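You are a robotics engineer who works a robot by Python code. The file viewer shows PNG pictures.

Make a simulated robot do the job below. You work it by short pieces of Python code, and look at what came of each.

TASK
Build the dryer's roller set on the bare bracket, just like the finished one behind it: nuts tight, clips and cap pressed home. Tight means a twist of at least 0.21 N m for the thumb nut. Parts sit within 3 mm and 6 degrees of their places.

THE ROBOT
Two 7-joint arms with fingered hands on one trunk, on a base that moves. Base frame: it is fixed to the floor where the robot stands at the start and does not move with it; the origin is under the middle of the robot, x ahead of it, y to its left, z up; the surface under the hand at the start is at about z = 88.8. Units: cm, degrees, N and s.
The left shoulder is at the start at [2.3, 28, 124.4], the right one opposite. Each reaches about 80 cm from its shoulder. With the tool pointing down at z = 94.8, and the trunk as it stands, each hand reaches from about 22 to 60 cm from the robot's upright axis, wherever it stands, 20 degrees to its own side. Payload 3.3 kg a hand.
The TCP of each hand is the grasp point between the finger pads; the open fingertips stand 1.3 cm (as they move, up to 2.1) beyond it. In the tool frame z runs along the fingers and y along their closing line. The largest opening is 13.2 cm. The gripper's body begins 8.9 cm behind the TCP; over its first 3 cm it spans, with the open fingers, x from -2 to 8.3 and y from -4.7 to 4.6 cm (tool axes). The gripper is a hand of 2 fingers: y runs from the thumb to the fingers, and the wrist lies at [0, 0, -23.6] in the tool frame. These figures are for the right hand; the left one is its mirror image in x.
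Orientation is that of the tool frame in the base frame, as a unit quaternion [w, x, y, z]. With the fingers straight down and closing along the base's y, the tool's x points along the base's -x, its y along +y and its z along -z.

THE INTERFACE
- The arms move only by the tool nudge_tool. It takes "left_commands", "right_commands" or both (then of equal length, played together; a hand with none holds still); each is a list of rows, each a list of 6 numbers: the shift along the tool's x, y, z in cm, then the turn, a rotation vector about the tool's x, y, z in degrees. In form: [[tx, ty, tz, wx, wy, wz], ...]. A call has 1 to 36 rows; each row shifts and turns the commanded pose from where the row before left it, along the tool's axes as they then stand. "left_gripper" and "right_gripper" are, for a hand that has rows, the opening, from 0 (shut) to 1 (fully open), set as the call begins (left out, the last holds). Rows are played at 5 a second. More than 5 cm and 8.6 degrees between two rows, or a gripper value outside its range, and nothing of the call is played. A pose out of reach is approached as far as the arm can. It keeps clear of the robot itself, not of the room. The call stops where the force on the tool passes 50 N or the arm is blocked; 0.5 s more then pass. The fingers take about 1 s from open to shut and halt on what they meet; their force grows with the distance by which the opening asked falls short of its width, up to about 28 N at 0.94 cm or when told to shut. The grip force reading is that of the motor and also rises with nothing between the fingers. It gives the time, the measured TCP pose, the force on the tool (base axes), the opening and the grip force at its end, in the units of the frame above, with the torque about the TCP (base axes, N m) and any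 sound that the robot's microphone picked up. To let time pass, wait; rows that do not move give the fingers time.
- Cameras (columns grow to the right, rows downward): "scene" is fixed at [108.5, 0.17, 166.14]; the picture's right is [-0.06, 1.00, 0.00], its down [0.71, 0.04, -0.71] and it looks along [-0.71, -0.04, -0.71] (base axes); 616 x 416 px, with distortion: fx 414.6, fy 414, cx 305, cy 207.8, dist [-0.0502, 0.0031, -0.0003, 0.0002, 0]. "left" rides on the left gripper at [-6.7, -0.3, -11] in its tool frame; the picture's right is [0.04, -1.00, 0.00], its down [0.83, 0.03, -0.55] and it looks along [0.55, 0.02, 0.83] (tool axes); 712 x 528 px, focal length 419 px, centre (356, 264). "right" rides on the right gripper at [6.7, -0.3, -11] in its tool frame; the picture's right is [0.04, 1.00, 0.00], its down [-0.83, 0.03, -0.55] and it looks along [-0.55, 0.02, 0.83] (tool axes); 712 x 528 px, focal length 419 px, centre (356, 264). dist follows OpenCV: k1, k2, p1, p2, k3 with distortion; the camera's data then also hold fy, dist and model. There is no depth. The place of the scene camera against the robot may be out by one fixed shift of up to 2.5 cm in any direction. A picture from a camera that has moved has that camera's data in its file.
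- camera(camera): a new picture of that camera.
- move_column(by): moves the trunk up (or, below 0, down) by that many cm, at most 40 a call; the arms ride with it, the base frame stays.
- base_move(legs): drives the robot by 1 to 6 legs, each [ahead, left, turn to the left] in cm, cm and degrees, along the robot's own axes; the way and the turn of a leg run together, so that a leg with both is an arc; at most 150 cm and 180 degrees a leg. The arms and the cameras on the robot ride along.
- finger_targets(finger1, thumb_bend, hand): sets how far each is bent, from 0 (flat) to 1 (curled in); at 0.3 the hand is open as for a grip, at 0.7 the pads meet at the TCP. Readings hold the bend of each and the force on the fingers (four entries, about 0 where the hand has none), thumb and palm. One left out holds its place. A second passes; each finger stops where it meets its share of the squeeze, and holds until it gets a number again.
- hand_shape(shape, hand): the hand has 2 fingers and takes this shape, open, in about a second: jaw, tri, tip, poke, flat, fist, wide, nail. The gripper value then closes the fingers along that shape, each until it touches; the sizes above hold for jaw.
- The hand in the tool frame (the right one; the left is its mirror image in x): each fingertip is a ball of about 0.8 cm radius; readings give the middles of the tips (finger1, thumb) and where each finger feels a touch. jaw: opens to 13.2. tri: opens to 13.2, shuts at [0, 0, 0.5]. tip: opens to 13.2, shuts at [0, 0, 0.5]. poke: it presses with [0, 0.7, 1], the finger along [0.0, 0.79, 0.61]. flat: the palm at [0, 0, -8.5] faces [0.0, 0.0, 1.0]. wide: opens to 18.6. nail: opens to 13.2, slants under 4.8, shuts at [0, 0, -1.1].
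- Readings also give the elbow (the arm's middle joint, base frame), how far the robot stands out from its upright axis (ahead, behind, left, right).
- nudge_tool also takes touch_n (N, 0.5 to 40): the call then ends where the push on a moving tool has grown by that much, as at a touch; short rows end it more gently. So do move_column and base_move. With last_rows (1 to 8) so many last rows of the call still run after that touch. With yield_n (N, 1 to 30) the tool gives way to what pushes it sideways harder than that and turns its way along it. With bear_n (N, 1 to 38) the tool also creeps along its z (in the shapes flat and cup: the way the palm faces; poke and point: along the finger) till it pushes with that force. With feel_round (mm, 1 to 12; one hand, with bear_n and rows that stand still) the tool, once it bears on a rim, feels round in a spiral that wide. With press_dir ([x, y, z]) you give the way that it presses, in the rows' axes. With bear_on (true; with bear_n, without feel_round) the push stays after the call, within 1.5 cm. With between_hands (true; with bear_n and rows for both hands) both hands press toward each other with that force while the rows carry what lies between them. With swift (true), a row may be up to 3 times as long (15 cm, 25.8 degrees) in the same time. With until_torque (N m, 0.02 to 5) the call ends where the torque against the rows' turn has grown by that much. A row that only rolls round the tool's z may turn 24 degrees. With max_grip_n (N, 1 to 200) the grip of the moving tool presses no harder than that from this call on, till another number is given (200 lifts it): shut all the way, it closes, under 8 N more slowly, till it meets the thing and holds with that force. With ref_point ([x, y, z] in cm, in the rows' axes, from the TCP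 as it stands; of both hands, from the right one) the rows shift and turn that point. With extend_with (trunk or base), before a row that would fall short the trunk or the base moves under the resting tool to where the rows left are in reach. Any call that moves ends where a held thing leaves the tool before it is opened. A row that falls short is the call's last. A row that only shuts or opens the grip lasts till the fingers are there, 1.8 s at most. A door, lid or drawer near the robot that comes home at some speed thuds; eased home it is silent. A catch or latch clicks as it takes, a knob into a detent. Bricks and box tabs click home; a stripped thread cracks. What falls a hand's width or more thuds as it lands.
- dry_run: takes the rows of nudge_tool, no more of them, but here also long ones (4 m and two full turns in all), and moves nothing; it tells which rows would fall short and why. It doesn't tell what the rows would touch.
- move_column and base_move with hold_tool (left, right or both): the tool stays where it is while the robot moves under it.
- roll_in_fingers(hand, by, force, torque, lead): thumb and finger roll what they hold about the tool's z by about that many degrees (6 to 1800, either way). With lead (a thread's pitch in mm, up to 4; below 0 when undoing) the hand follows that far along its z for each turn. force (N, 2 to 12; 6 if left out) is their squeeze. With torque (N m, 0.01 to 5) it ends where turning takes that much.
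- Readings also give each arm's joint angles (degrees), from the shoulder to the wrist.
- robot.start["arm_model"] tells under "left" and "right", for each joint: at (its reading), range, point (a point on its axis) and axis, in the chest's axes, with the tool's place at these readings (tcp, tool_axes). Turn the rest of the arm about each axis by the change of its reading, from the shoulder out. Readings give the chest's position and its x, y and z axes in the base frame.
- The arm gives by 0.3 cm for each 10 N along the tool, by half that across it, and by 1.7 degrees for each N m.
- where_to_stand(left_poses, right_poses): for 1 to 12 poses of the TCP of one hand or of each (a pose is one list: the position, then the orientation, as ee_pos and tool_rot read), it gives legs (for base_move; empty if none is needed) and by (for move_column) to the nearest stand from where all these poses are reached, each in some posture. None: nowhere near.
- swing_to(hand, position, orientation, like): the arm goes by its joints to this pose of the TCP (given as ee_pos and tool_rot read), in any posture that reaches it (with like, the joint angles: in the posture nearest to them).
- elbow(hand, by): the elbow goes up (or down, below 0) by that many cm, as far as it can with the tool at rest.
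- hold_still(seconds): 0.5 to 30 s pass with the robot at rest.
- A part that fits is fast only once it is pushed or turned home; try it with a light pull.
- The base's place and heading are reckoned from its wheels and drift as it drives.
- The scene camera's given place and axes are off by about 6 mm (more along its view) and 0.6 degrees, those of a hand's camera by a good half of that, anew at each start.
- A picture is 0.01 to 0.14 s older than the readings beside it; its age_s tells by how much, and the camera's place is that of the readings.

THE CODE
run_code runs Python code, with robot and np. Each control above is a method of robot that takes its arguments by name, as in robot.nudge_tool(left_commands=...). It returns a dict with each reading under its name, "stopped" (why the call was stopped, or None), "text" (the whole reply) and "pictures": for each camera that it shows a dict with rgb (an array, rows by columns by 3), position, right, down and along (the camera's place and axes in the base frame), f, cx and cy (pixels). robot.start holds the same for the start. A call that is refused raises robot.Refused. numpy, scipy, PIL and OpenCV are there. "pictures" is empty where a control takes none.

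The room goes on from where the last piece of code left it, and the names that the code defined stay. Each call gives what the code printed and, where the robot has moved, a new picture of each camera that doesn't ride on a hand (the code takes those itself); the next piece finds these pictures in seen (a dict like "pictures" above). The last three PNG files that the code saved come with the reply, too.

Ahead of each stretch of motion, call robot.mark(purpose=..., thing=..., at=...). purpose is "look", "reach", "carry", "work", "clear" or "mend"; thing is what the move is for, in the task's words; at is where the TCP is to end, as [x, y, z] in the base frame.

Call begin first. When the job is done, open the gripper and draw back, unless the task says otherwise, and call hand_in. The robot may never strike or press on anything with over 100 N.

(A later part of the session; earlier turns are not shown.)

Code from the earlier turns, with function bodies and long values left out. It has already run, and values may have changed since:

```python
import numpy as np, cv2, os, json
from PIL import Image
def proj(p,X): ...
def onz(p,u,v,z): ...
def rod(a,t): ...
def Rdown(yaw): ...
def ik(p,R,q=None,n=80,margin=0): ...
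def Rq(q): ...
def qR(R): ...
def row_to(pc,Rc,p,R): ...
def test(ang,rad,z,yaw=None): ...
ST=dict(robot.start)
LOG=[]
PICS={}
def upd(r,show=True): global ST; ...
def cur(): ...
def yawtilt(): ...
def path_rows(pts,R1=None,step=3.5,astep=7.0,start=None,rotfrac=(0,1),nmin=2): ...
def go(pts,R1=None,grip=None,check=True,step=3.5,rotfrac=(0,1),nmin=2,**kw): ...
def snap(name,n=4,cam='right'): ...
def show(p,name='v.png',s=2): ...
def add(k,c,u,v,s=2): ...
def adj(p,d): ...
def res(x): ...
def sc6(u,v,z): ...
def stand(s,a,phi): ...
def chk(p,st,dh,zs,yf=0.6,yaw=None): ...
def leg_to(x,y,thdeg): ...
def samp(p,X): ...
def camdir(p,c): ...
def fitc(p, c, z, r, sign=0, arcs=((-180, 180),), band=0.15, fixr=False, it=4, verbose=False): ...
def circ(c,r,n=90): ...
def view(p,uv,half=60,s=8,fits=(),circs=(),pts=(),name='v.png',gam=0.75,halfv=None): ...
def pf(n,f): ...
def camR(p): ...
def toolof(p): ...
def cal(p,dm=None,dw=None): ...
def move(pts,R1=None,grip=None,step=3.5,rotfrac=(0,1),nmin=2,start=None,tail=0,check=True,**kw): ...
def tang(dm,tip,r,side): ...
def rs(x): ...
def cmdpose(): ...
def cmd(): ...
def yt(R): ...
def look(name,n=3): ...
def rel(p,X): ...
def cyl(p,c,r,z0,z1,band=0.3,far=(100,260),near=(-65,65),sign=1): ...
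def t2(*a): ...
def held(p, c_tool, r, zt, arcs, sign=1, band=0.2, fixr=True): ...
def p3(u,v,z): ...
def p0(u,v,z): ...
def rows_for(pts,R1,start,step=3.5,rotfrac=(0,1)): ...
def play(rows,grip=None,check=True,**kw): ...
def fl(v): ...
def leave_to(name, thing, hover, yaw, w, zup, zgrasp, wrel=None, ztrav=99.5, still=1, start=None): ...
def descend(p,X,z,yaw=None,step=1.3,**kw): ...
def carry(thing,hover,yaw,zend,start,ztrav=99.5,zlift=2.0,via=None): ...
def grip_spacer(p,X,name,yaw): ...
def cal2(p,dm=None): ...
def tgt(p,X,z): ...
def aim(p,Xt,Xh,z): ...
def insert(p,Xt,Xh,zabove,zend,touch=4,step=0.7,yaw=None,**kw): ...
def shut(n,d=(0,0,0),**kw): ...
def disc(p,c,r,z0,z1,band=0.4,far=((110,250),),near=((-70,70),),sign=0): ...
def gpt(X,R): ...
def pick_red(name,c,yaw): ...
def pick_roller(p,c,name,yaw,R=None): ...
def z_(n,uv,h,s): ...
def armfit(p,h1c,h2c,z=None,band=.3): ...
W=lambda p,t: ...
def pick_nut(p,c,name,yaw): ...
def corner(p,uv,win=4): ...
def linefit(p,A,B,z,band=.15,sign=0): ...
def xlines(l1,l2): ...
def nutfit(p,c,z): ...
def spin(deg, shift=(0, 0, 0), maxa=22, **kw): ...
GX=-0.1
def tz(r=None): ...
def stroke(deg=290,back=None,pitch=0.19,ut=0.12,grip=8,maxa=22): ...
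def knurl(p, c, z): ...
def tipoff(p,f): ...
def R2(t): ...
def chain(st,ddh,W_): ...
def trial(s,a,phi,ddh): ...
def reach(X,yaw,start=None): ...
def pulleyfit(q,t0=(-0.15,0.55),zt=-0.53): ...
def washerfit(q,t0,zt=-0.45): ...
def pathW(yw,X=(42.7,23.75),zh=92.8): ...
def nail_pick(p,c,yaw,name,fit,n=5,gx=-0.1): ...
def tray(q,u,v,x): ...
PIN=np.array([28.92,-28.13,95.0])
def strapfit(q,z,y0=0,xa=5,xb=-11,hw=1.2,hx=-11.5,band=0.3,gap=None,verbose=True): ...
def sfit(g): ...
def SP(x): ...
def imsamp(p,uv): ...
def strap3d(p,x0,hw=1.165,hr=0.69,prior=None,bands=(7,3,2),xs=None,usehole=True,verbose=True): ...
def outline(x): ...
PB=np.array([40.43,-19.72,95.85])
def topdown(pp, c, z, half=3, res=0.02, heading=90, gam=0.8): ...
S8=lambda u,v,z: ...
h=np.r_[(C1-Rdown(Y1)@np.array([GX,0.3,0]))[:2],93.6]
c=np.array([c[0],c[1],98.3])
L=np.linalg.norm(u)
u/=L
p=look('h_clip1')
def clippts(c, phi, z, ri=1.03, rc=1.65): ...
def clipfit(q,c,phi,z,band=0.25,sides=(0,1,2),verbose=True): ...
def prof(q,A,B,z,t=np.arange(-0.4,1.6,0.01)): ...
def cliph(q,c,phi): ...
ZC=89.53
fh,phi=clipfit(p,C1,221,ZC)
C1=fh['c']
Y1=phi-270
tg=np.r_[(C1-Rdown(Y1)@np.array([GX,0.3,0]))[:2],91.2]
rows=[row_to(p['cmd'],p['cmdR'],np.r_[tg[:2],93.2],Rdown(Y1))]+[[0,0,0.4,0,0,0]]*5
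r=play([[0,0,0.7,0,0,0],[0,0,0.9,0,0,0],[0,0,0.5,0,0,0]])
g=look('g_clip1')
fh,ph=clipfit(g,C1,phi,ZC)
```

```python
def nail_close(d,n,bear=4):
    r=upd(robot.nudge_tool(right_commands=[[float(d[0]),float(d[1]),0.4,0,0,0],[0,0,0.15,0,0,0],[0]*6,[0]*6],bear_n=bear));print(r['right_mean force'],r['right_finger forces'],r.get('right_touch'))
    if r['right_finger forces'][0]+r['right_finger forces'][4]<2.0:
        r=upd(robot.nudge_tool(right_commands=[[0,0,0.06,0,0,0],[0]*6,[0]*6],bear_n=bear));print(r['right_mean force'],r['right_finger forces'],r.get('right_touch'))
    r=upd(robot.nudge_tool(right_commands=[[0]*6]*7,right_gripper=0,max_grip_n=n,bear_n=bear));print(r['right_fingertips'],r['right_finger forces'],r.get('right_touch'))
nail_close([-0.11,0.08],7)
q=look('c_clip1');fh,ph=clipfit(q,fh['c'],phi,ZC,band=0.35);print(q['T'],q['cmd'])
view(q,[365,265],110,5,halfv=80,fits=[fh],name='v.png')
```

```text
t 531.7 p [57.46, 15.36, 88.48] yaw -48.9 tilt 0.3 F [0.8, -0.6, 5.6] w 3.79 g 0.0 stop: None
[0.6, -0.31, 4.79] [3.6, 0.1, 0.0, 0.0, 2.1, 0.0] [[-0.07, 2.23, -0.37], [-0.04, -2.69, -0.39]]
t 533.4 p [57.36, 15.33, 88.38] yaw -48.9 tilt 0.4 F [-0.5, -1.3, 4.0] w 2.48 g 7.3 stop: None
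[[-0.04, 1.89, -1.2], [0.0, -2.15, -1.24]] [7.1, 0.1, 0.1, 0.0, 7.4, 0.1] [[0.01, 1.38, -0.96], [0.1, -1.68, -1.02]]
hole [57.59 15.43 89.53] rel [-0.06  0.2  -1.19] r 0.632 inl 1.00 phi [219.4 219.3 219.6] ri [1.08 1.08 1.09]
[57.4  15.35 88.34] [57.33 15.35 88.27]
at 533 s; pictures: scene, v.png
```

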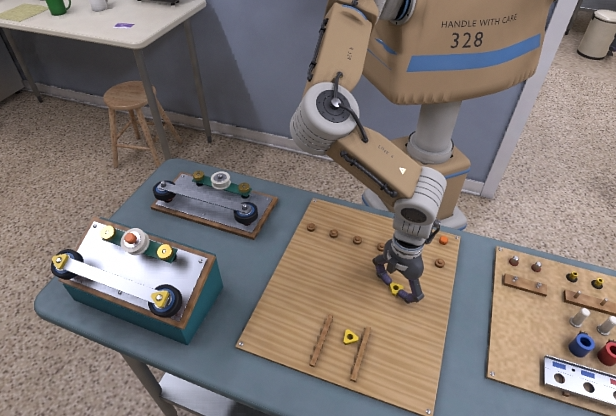

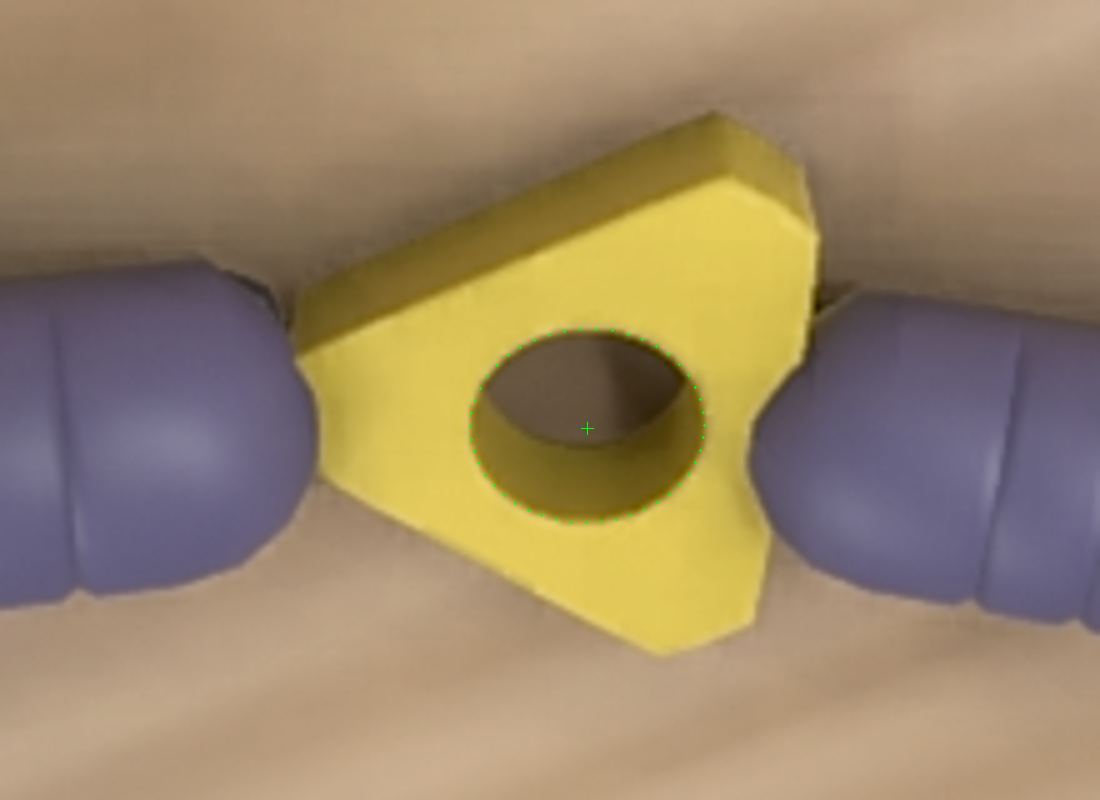

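```python
def yawof(q): R=q['TR'];return np.degrees(np.arctan2(-R[0,1],R[1,1]))
def clipheld(q,t0,dphi,zt=-1.1,band=0.25):
    X=W(q,[t0[0],t0[1],zt]);fh,ph=clipfit(q,X,yawof(q)+dphi,X[2],band=band,sides=(0,2));return fh,rel(q,fh['c']),ph-yawof(q)
PA=np.array([33.70,-41.82,95.85])
robot.mark(purpose='carry',thing='yellow clip',at=[33.6,-42.0,94.4])
r=play([[0,0,-0.8,0,0,0]]*3);print(r['right_fingertips'],r['right_finger forces'],r.get('right_touch'))
q=look('l_clip1');fh,t,dphi=clipheld(q,(-0.06,0.2),268.3);print(t,dphi)
assert r['right_width']>2.2 and r['right_finger forces'][0]>4
YC=253-dphi;h=np.r_[PA[:2]-(Rdown(YC)@np.array([t[0],t[1],0]))[:2],96.25]
c=q['cmd'];u=(h-c)[:2];L=np.linalg.norm(u);u/=L
r=carry('yellow clip',h,YC,94.4,(q['cmd'],q['cmdR']),via=[np.r_[c[:2]+u*4,93.8],np.r_[c[:2]+u*L*.5,98.5],np.r_[h[:2]-u*3,97.6]])
p=look('h_postA_clip');print(p['T'],p['cmd'],ST['right_fingertips'],ST.get('right_touch'),ST['right_joint angles'])
fh,t,dphi=clipheld(p,t,dphi);print(t,dphi)
view(p,[360,235],125,4,halfv=110,name='v.png',gam=0.7,fits=[fh],circs=[(PA,0.38),(np.r_[PA[:2],93.75],2.89),(np.r_[PA[:2],94.4],1.68)])
```

```text
t 534.4 p [57.44, 15.31, 90.64] yaw -48.9 tilt 0.4 F [0.4, -0.8, -0.1] w 2.29 g 3.2 stop: None
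[[0.0, 1.95, -1.1], [0.02, -2.13, -1.22]] [2.6, 0.1, 0.0, 0.0, 2.5, 0.0] [[-0.04, 1.29, -1.13], [0.13, -1.55, -1.02]]
hole [57.64 15.53 91.74] rel [-0.01  0.19 -1.1 ] r 0.630 inl 1.00 phi [219.4 219.5] ri [1.07 1.09]
[-0.01  0.19 -1.1 ] 268.4087494984503
Traceback (most recent call last):
  File "code164", line 8, in <module>
    assert r['right_width']>2.2 and r['right_finger forces'][0]>4
           ^^^^^^^^^^^^^^^^^^^^^^^^^^^^^^^^^^^^^^^^^^^^^^^^^^^^^^
AssertionError
at 534 s; pictures: scene
```

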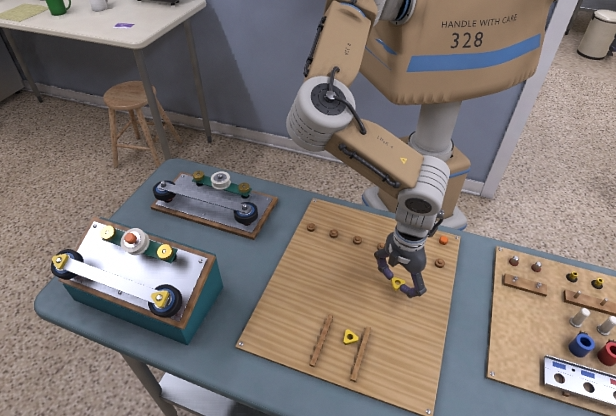

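```python
q2=look('l_clip1b');fh,t,dphi=clipheld(q2,t,dphi);print(t,dphi)
YC=253-dphi;h=np.r_[PA[:2]-(Rdown(YC)@np.array([t[0],t[1],0]))[:2],96.25]
c=q['cmd'];u=(h-c)[:2];L=np.linalg.norm(u);u/=L
r=carry('yellow clip',h,YC,94.4,(q['cmd'],q['cmdR']),via=[np.r_[c[:2]+u*4,93.8],np.r_[c[:2]+u*L*.5,98.5],np.r_[h[:2]-u*3,97.6]])
p=look('h_postA_clip');print(p['T'],p['cmd'],ST['right_fingertips'],ST.get('right_touch'),ST['right_finger forces'],ST['right_joint angles'])
fh,t,dphi=clipheld(p,t,dphi);print(t,dphi)
view(p,[360,235],125,4,halfv=110,name='v.png',gam=0.7,fits=[fh],circs=[(PA,0.38),(np.r_[PA[:2],93.75],2.89),(np.r_[PA[:2],94.4],1.68)])
```

```text
hole [57.63 15.53 91.74] rel [-0.01  0.19 -1.1 ] r 0.629 inl 1.00 phi [219.4 219.5] ri [1.07 1.09]
[-0.01  0.19 -1.1 ] 268.40196786250914
t 539.0 p [34.48, -39.67, 97.49] yaw -15.7 tilt 0.4 F [-0.8, -0.4, 0.1] w 1.17 g 0.0 stop: stopped in row 21 (right hand): the held thing left the tool; the commanded pose is now the measured one
[ 34.5  -39.76  97.39] [ 34.49 -39.72  97.39] [[0.02, 1.22, -1.15], [0.01, -1.48, -1.07]] [[-0.04, 1.29, -1.13], [0.13, -1.55, -1.02]] [0.1, 0.0, 0.1, 0.0, 0.1, 0.0] [66.7, 118.3, -129.9, 72.3, -32.6, 26.1, 4.9]
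hole [ 34.67 -39.73  98.49] rel [-0.15  0.08 -1.1 ] r 0.388 inl 0.68 phi [259.9 256.6] ri [1.03 0.98]
[-0.15  0.08 -1.1 ] 273.9548105893935
at 539 s; pictures: scene, v.png
```

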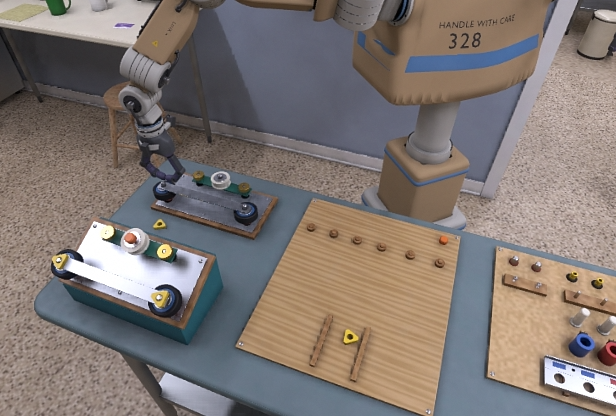

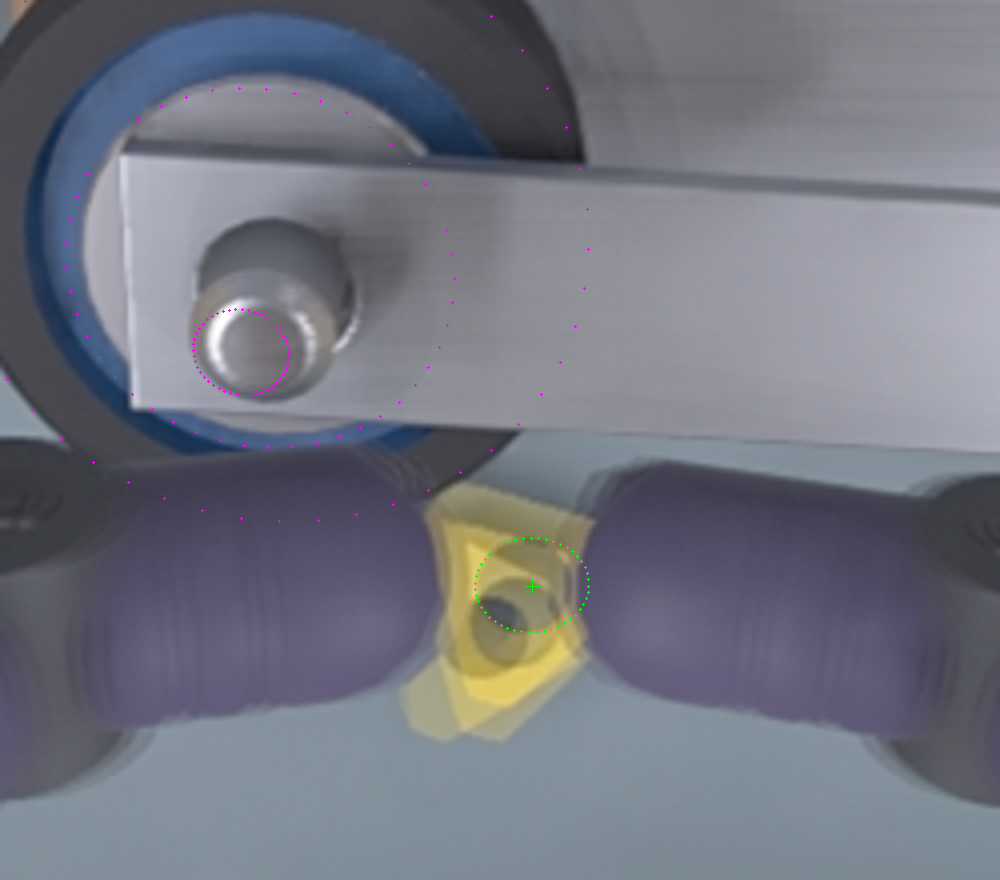

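```python
print(LOG[-1]['text'][-700:])
p=look('m_clip1');show(p,'v.png',1.5)
ims=[robot.camera(camera='scene')['pictures']['scene'] for i in range(4)]
sc=dict(ims[0]);sc['rgb']=np.mean([i['rgb'] for i in ims],0).astype(np.uint8)
Image.fromarray(sc['rgb'][165:275,100:250]).resize((1200,880),Image.LANCZOS).save('v2.png')
print(onz(sc,159,224,88.85))
```

```text
t_grasp_force: 0.0
right_shape: nail
right_bend: [0.73, 0.57]
right_finger forces: [0.1, 0.0, 0.1, 0.0, 0.1, 0.0]
right_fingertips: [[0.02, 1.22, -1.15], [0.01, -1.48, -1.07]]
right_joint angles: [66.7, 118.3, -129.9, 72.3, -32.6, 26.1, 4.9]
right_elbow: [26.55, -24.97, 141.23]
right joints allow a turn about the tool's z of: [210.0, -220.0]
trunk travel left (down, up): [-66.5, 9.6]
robot x, y, heading: [11.88, 28.53, 25.1]
stands out: [37.3, 29.7, 44.9, 77.3]
chest position: [12.15, 28.41, 138.36]
chest axes: [[0.9052, 0.4249, -0.0025], [-0.4249, 0.9053, 0.0015], [0.0029, -0.0003, 1.0]]
stopped in row 21 (right hand): the held thing left the tool; the commanded pose is now the measured one
[ 39.38 -41.23  88.85]
at 539 s; pictures: scene, v.png, v2.png
```

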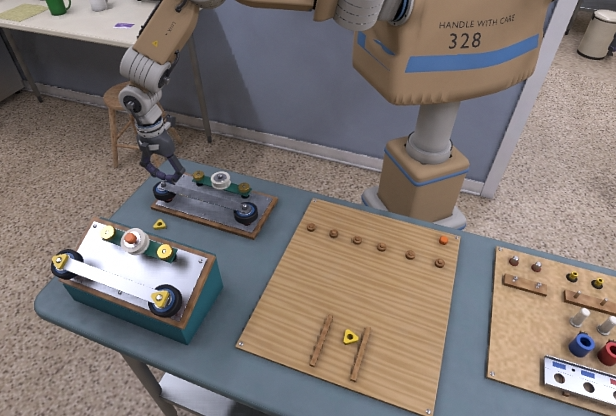

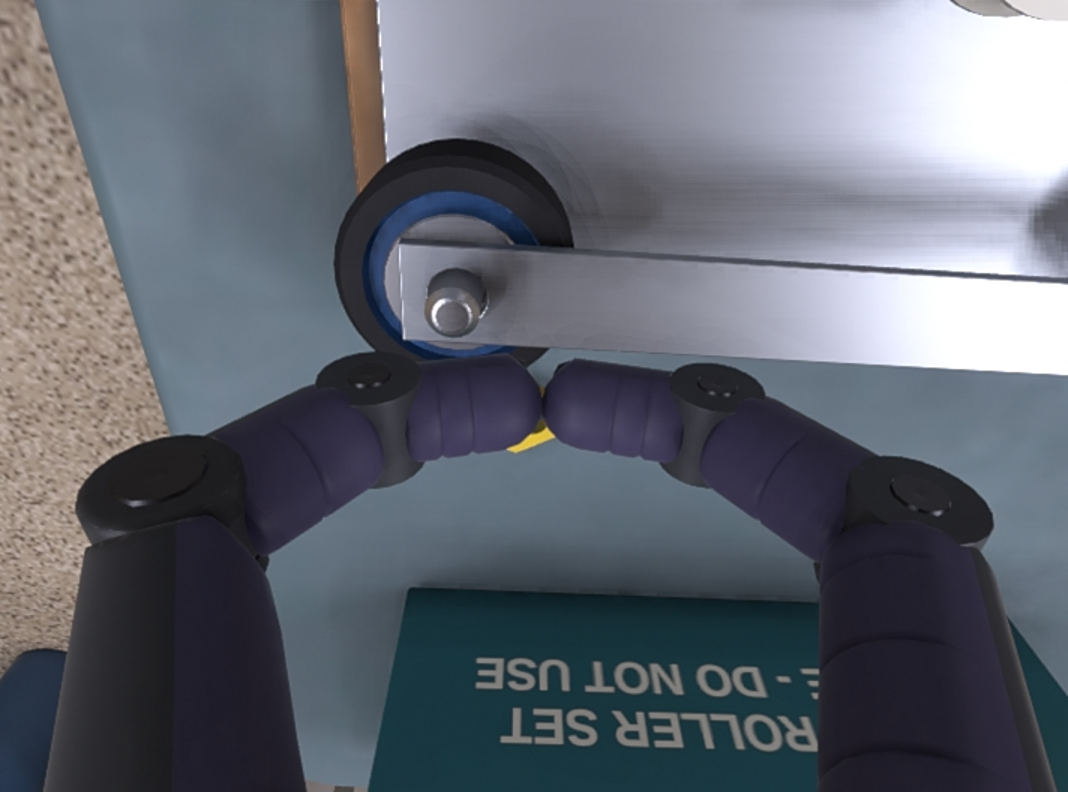

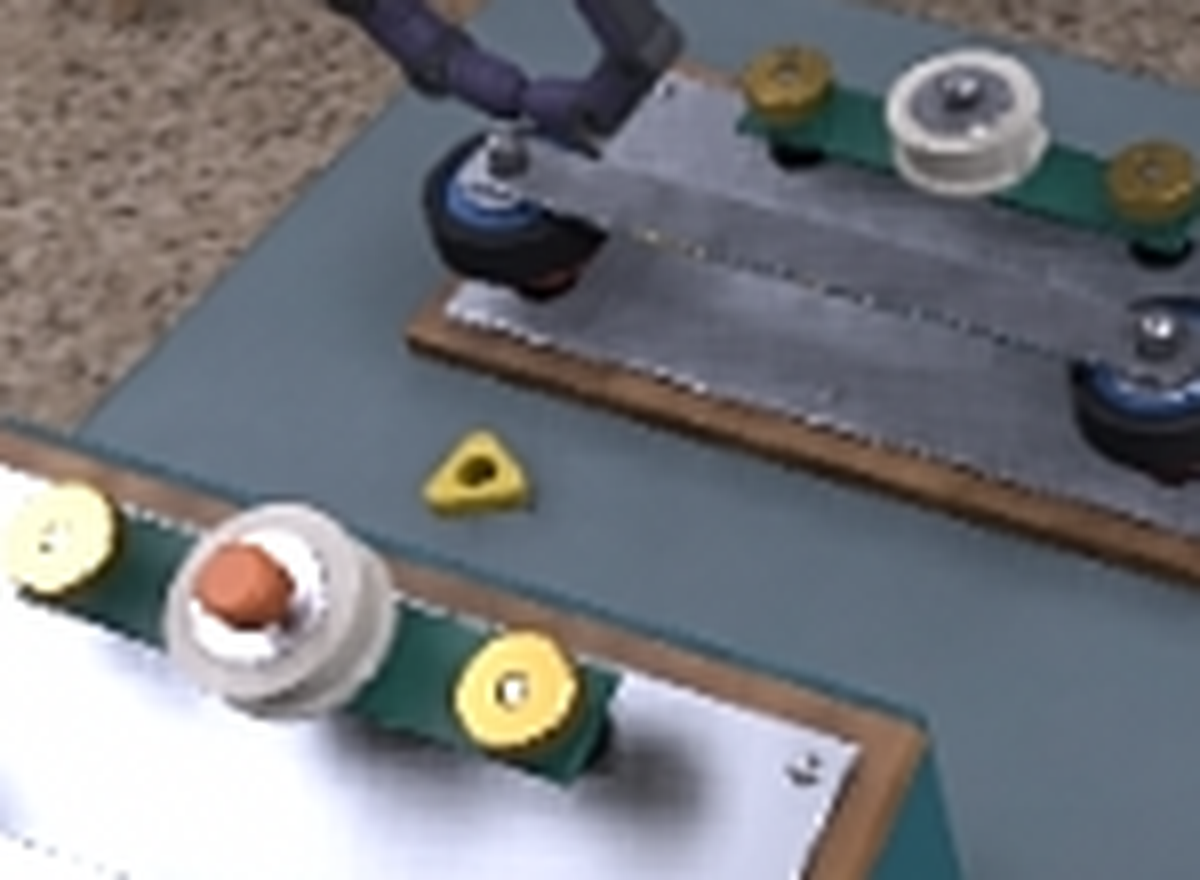

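```python
S8=lambda u,v,z:onz(sc,100+(u+.5)/8-.5,165+(v+.5)/8-.5,z)
print(sc['right'],sc['down'],sc['along'],sc['dist'])
ref={'postA':(S8(508,137,95.85),PA),'pin':(S8(960,84,95.0),PIN),'postB':(S8(1157,325,95.85),PB)}
for k,(a,b) in ref.items(): print(k,a,b-a)
off=np.mean([b-a for a,b in ref.values()],0)
cc=S8(478,470,88.81);cs_=[S8(u,v,88.81) for u,v in [(426,490),(485,433),(527,490)]]
print(cc+off,[(round(np.degrees(np.arctan2(*(k-cc)[1::-1]))),round(float(np.linalg.norm(k-cc)),2)) for k in cs_])
print('hand cam corner',onz(p,512/1.5,450/1.5,88.81),'edge',onz(p,552/1.5,438/1.5,88.81))
print('stand foot',onz(p,410/1.5,588/1.5,88.03),onz(p,810/1.5,602/1.5,88.03))
ft=fitc(p,PA+[0,0.15,0],95.85,0.38,band=0.15,sign=0);pf('postA tip',ft)
Image.fromarray(np.hstack([topdown(sc,cc,88.81,3,0.01,0),topdown(p,cc+off,88.81,3,0.01,0)])).save('v.png')
a=cal2(PICS['l_clip1']);view(a,[365,265],110,5,halfv=80,name='v2.png')
```

```text
[-0.06  1.    0.  ] [ 0.71  0.04 -0.71] [-0.71 -0.04 -0.71] [-0.05  0.   -0.    0.    0.  ]
postA [ 30.97 -41.01  95.85] [ 2.73 -0.81  0.  ]
pin [ 26.58 -27.25  95.  ] [ 2.34 -0.88  0.  ]
postB [ 38.3  -18.66  95.85] [ 2.13 -1.06  0.  ]
[ 41.5  -42.16  88.81] [(-56, 1.7), (-170, 1.64), (68, 1.99)]
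hand cam corner [ 42.76 -42.82  88.81] edge [ 42.56 -41.19  88.81]
stand foot [ 50.22 -49.75  88.03] [ 55.71 -31.33  88.03]
postA tip [ 33.72 -41.61  95.85] r 0.462 inl 0.63
at 539 s; pictures: v.png, v2.png
```

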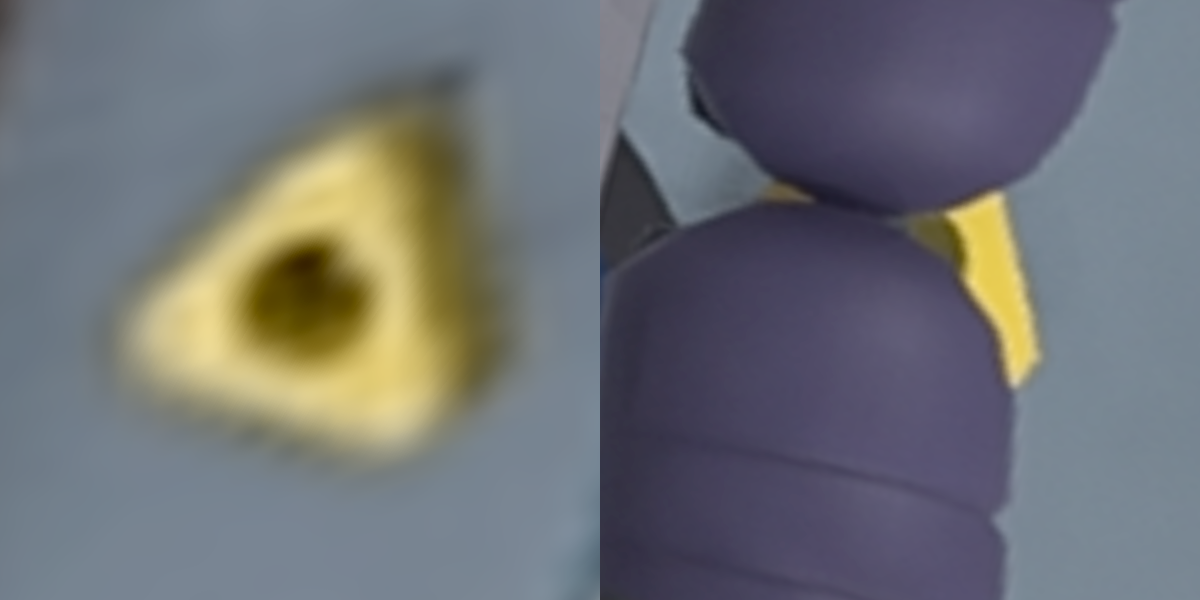

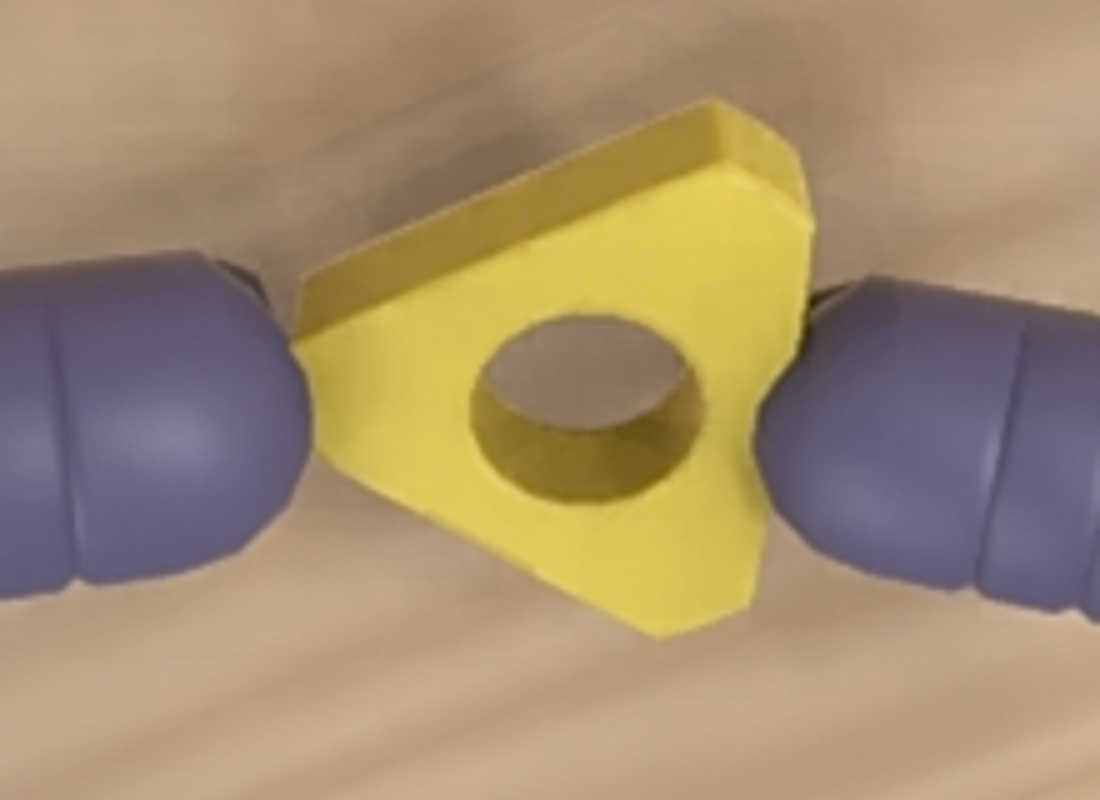

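```python
C1=np.array([41.45,-41.85,88.81]);Y1=-17
tg=np.r_[(C1-Rdown(Y1)@np.array([GX,-0.3,0]))[:2],91.0]
robot.mark(purpose='mend',thing='yellow clip',at=fl([tg[0],tg[1],88.4]))
c,R=cmd()
r=play(rows_for([np.r_[(c[:2]+tg[:2])/2,97.3],np.r_[tg[:2]-[0.6,-0.15],95.5],tg],Rdown(Y1),(c,R),step=2.2),grip=3.8/13.2)
p=look('h_clip1b');show(p,'v2.png',1.5);print(p['T'],p['cmd'],r['right_fingertips'])
fh,phi=clipfit(p,C1,73,88.81,band=0.4)
view(p,fh['uv'],55,9,fits=[],name='v.png')
a=cal2(PICS['h_clip1']);view(a,proj(a,[57.55,15.51,89.53])[0],50,10,name='v3.png')
```

```text
t 544.2 p [41.38, -41.58, 91.19] yaw -16.7 tilt 0.0 F [0.3, -0.4, 0.1] w 3.75 g 0.0 stop: None
[ 41.38 -41.55  90.95] [ 41.44 -41.51  91.01] [[0.08, 2.65, -1.1], [-0.08, -2.77, -1.13]]
hole [ 41.53 -41.78  88.81] rel [-0.22 -0.17  2.14] r 0.619 inl 1.00 phi [73.7 73.5 73.7] ri [1.07 1.06 1.07]
at 544 s; pictures: scene, v2.png, v.png, v3.png
```

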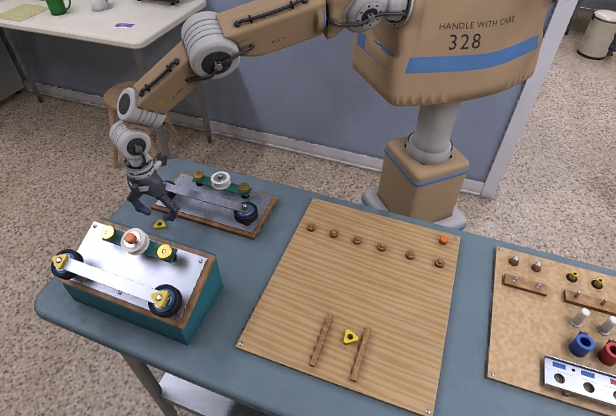

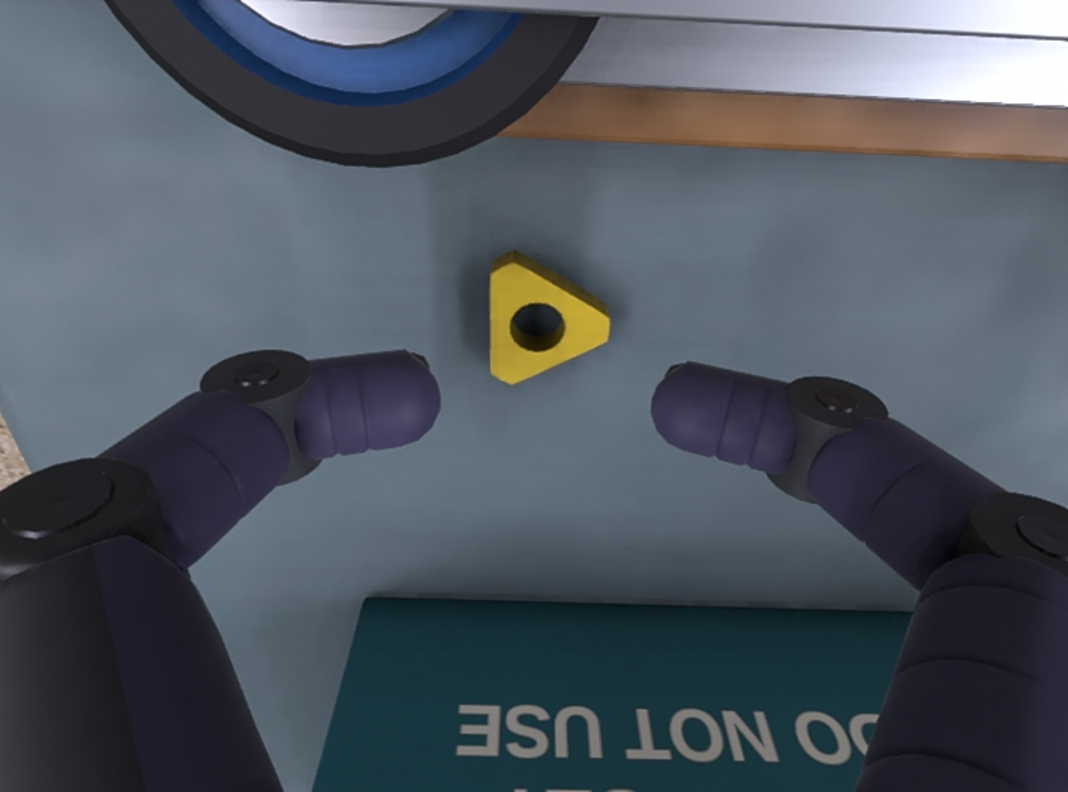

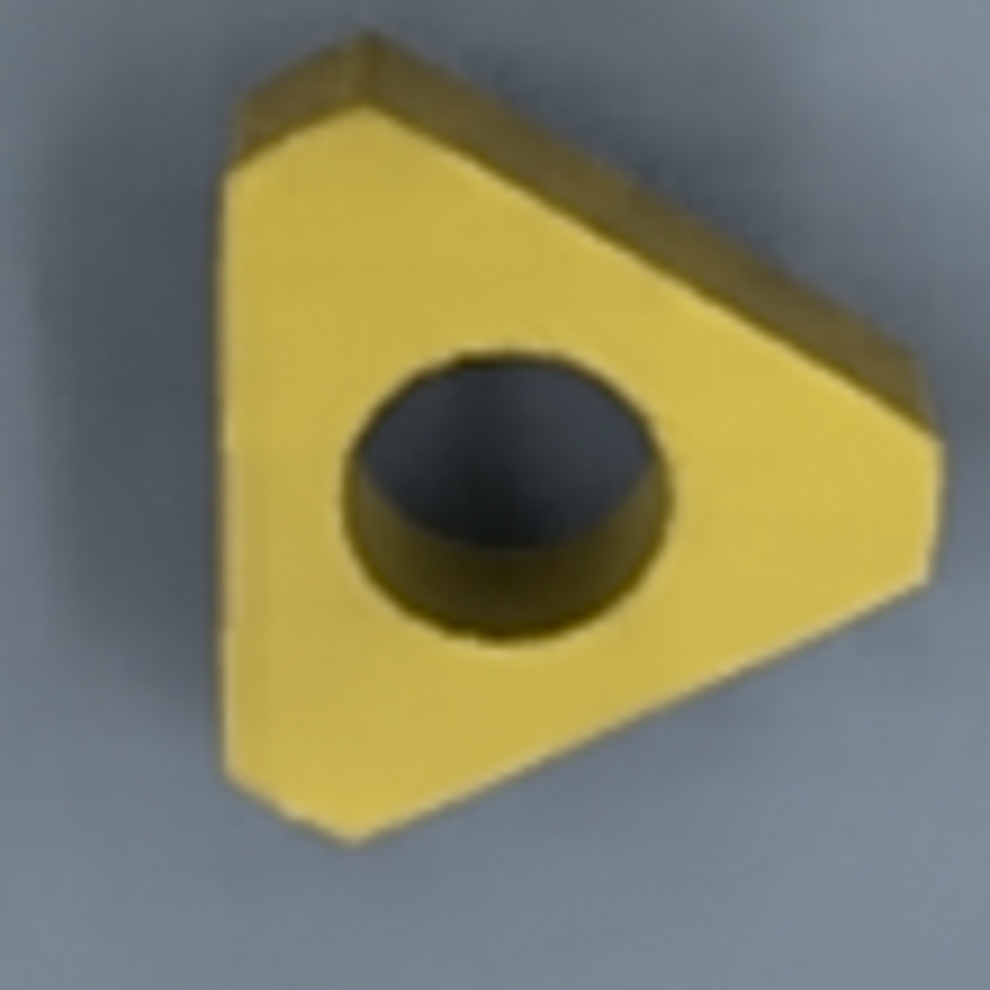

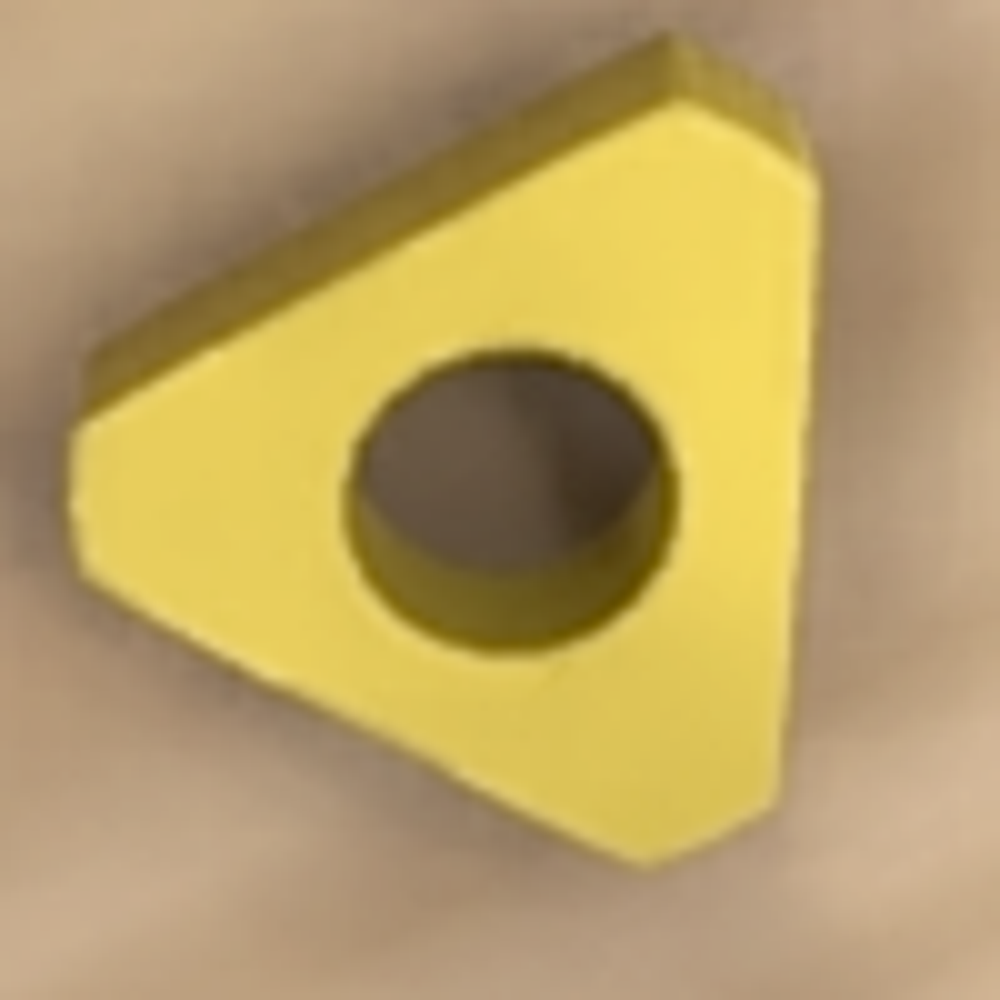

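```python
def clipdepth(q,t0,dphi,zt,band=0.25,sides=(0,1,2)):
    # the clip's size in the picture gives the depth of its top face
    for it in range(2):
        X=W(q,[t0[0],t0[1],zt]);fh=fitc(q,X,X[2],0.628,band=band,sign=1);phi=yawof(q)+dphi;P=clippts(fh['c'],phi,X[2],1.083,1.66);ds=[];an=[]
        for k in sides:
            A,B=P[2*k+1],P[(2*k+2)%6];A,B=A+(B-A)*0.12,B-(B-A)*0.12;l=linefit(q,A,B,X[2],band=0.1)
            ds.append(abs(np.cross(np.r_[l[1],0],np.r_[fh['c'][:2]-l[0],0])[2]));an.append((np.degrees(np.arctan2(l[1][1],l[1][0]))-150-120*k-phi+180)%360-180)
        s=(np.mean(ds)+fh['r'])/(1.083+0.629);t=rel(q,fh['c']);cam=rel(q,q['position']);t=cam+(t-cam)/s
        t0,zt,dphi,band=t,t[2],dphi+np.median(an),0.08
    print('clip top',np.round(t,2),'dphi %.1f'%dphi,'ri',np.round(ds,3),'r %.3f inl %.2f'%(fh['r'],fh['inl']));return t,dphi,fh
clipdepth(cal2(PICS['c_clip1']),(-0.06,0.2),268.3,-1.19,sides=(0,2));clipdepth(cal2(PICS['l_clip1']),(-0.06,0.2),268.3,-1.1,sides=(0,2));clipdepth(cal2(PICS['g_clip1']),(-0.22,0.35),270,-0.42)
t,dphi,fh=clipdepth(p,(-0.22,-0.17),90.3,2.14)
d=np.array([t[0]+0.1,t[1]+0.33,t[2]+0.3])
rows=[[float(d[0]*.6),float(d[1]*.6),float(d[2]*0.35),0,0,float(-(dphi-90))],[float(d[0]*.4),float(d[1]*.4),float(d[2]*0.4),0,0,0],[0,0,float(d[2]*0.25),0,0,0]]
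r=play(rows)
g=look('g_clip1b');t,dphi,fh=clipdepth(g,(-0.1,-0.33),90,-0.3);print(g['T'],g['cmd'],r['right_fingertips'],r['right_finger forces'])
view(g,[365,250],110,5,halfv=80,fits=[fh],name='v.png')
```

```text
clip top [-0.03  0.19 -1.23] dphi 268.4 ri [1.08 1.09] r 0.628 inl 1.00
clip top [-0.01  0.19 -1.09] dphi 268.5 ri [1.08 1.09] r 0.631 inl 1.00
clip top [-0.13  0.33 -0.55] dphi 270.2 ri [1.08 1.08 1.09] r 0.628 inl 1.00
clip top [-0.32 -0.17  2.32] dphi 90.4 ri [1.09 1.08 1.08] r 0.628 inl 1.00
t 545.2 p [41.74, -41.49, 88.42] yaw -16.7 tilt 0.0 F [-0.8, -0.2, 0.8] w 3.75 g 0.1 stop: None
clip top [ 0.03 -0.32 -0.43] dphi 90.3 ri [1.09 1.08 1.08] r 0.627 inl 1.00
[ 41.73 -41.42  88.27] [ 41.71 -41.4   88.39] [[0.08, 2.65, -1.1], [-0.08, -2.77, -1.13]] [0.1, 0.1, 0.1, 0.0, 0.0, 0.0]
at 545 s; pictures: scene, v.png
```

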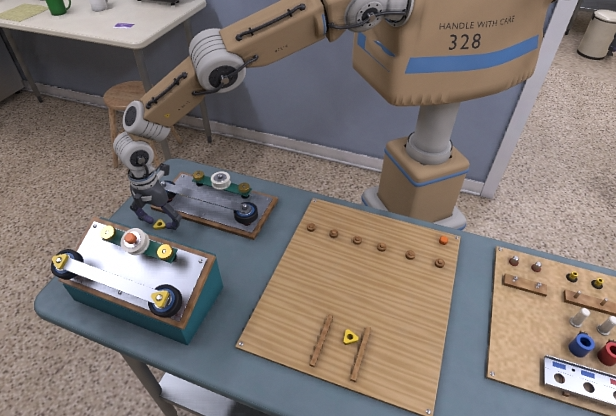

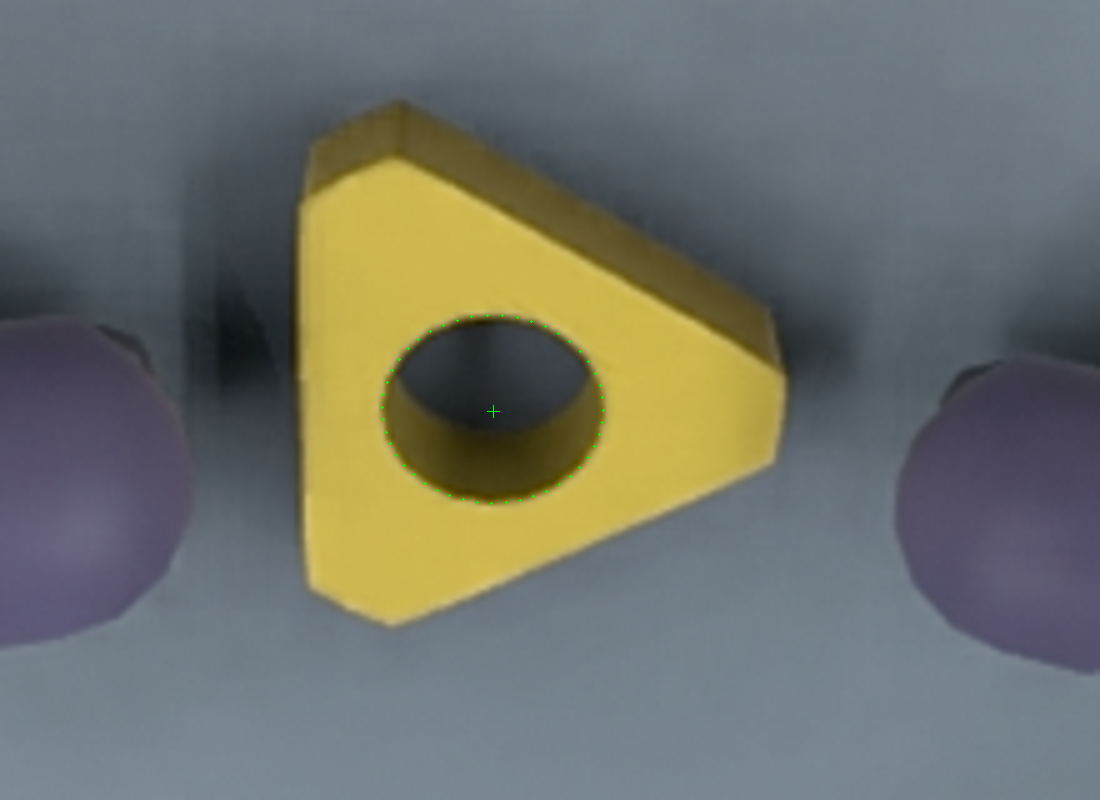

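```python
r=upd(robot.nudge_tool(right_commands=[[0.12,0.0,0.08,0,0,0]]+[[0]*6]*7,right_gripper=0,max_grip_n=5));print(r['right_fingertips'],r['right_finger forces'],r.get('right_touch'),r['right_mean force'])
q=look('c_clip1b');t,dphi,fh=clipdepth(q,(-0.1,np.mean(np.array(r['right_fingertips'])[:,1])-0.29),90,-0.5,sides=(0,2));print(q['T'],q['cmd'])
view(q,[365,250],110,5,halfv=80,fits=[fh],name='v.png')
```

```text
t 546.9 p [41.67, -41.37, 88.27] yaw -16.7 tilt 0.0 F [-1.3, 0.0, 1.0] w 1.94 g 4.7 stop: None
[[-0.04, 1.68, -1.01], [0.02, -2.19, -1.11]] [4.8, 0.0, 0.0, 0.0, 4.9, 0.1] [[-0.04, 1.32, -0.33], [0.06, -1.54, -0.53]] [-0.15, 0.04, 0.52]
clip top [-0.11 -0.46 -0.46] dphi 90.3 ri [1.09 1.08] r 0.627 inl 1.00
[ 41.56 -41.37  88.32] [ 41.59 -41.33  88.31]
at 547 s; pictures: scene, v.png
```

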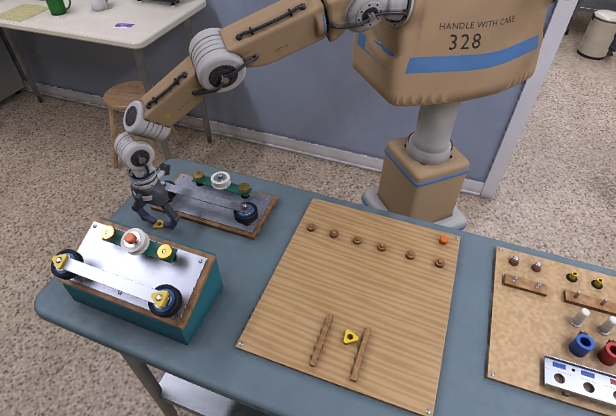

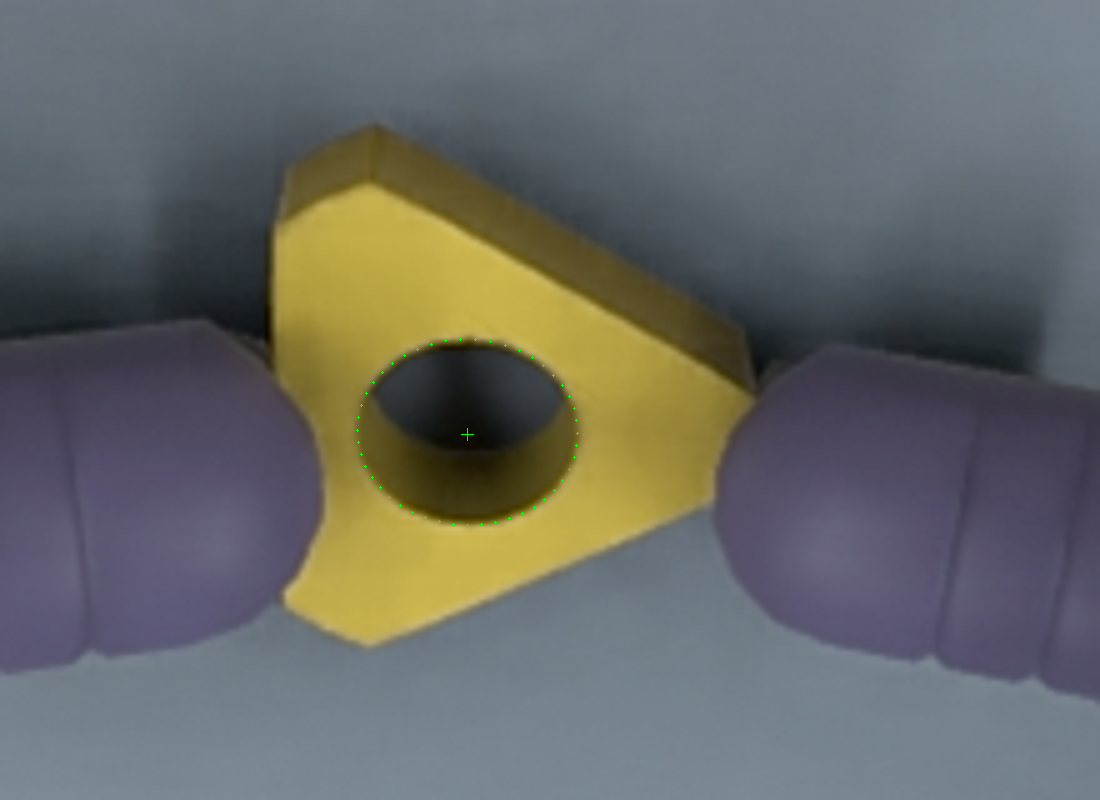

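```python
robot.mark(purpose='mend',thing='yellow clip',at=[34.1,-41.6,95.1])
r=play([[0,0,-0.4,0,0,0],[0,0,-0.6,0,0,0],[0,0,-0.5,0,0,0]]);print(r['right_fingertips'],r['right_finger forces'],r.get('right_touch'))
q=look('l_clip1c');t,dphi,fh=clipdepth(q,t,dphi,t[2],sides=(0,2));print(q['T'],q['cmd'])
view(q,[365,250],110,5,halfv=80,fits=[fh],name='v.png')
```

```text
t 548.0 p [41.62, -41.53, 89.75] yaw -16.7 tilt 0.0 F [0.2, -0.3, -0.5] w 1.91 g 5.2 stop: None
[[-0.04, 1.68, -1.01], [0.02, -2.19, -1.11]] [4.3, 0.0, 0.1, 0.0, 4.3, 0.1] [[0.04, 1.26, -0.28], [0.03, -1.62, -0.3]]
clip top [-0.1  -0.47 -0.44] dphi 90.2 ri [1.08 1.08] r 0.629 inl 1.00
[ 41.52 -41.36  89.72] [ 41.59 -41.33  89.81]
at 548 s; pictures: scene, v.png
```

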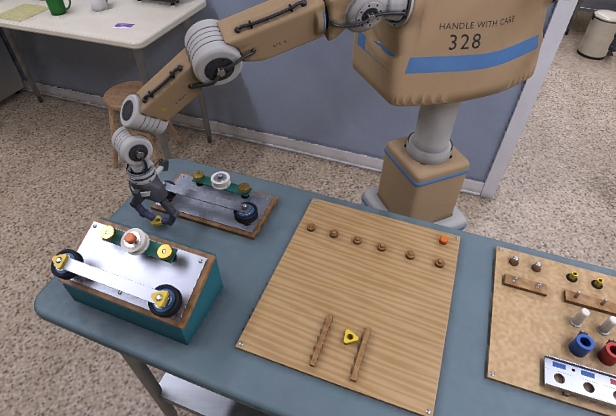

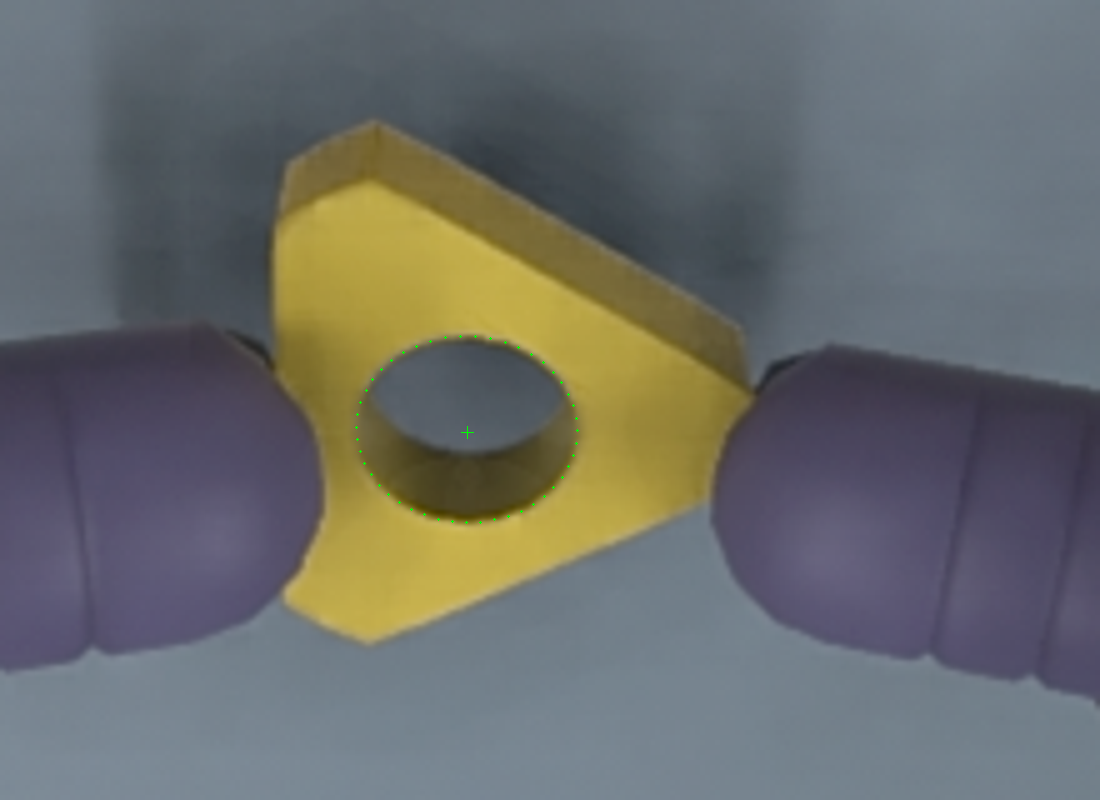

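```python
PA=np.array([33.72,-41.70,95.85])
YC=13-dphi;h=np.r_[PA[:2]-(Rdown(YC)@np.array([t[0],t[1],0]))[:2],96.85]
c,R=q['cmd'],q['cmdR'];u=(h-c)[:2];L=np.linalg.norm(u);u/=L
rows=rows_for([np.r_[c[:2],94.0],np.r_[c[:2]+u*1.8,97.0],np.r_[h[:2]-u*2.2,97.5],h],Rdown(YC),(c,R),step=2.5,rotfrac=(0.33,0.97));print(len(rows))
r=play(rows);print(r['right_fingertips'],r['right_finger forces'],r.get('right_touch'))
p=look('h_postA_clip2');t,dphi,fh=clipdepth(p,t,dphi,t[2],sides=(0,2));print(p['T'],p['cmd'])
view(p,[360,235],125,4,halfv=110,name='v.png',gam=0.7,fits=[fh],circs=[(PA,0.38),(np.r_[PA[:2],93.75],2.89),(np.r_[PA[:2],94.4],1.68)])
```

```text
18
t 551.9 p [34.13, -41.63, 96.91] yaw -77.2 tilt 0.2 F [-0.6, -0.2, 0.3] w 1.91 g 5.5 stop: None
[[-0.04, 1.68, -1.01], [0.02, -2.19, -1.11]] [4.4, 0.1, 0.0, 0.1, 4.3, 0.0] [[0.0, 1.18, -0.26], [0.01, -1.64, -0.31]]
clip top [-0.09 -0.47 -0.45] dphi 90.5 ri [1.09 1.08] r 0.629 inl 0.77
[ 34.09 -41.61  96.86] [ 34.19 -41.53  96.83]
at 552 s; pictures: scene, v.png
```

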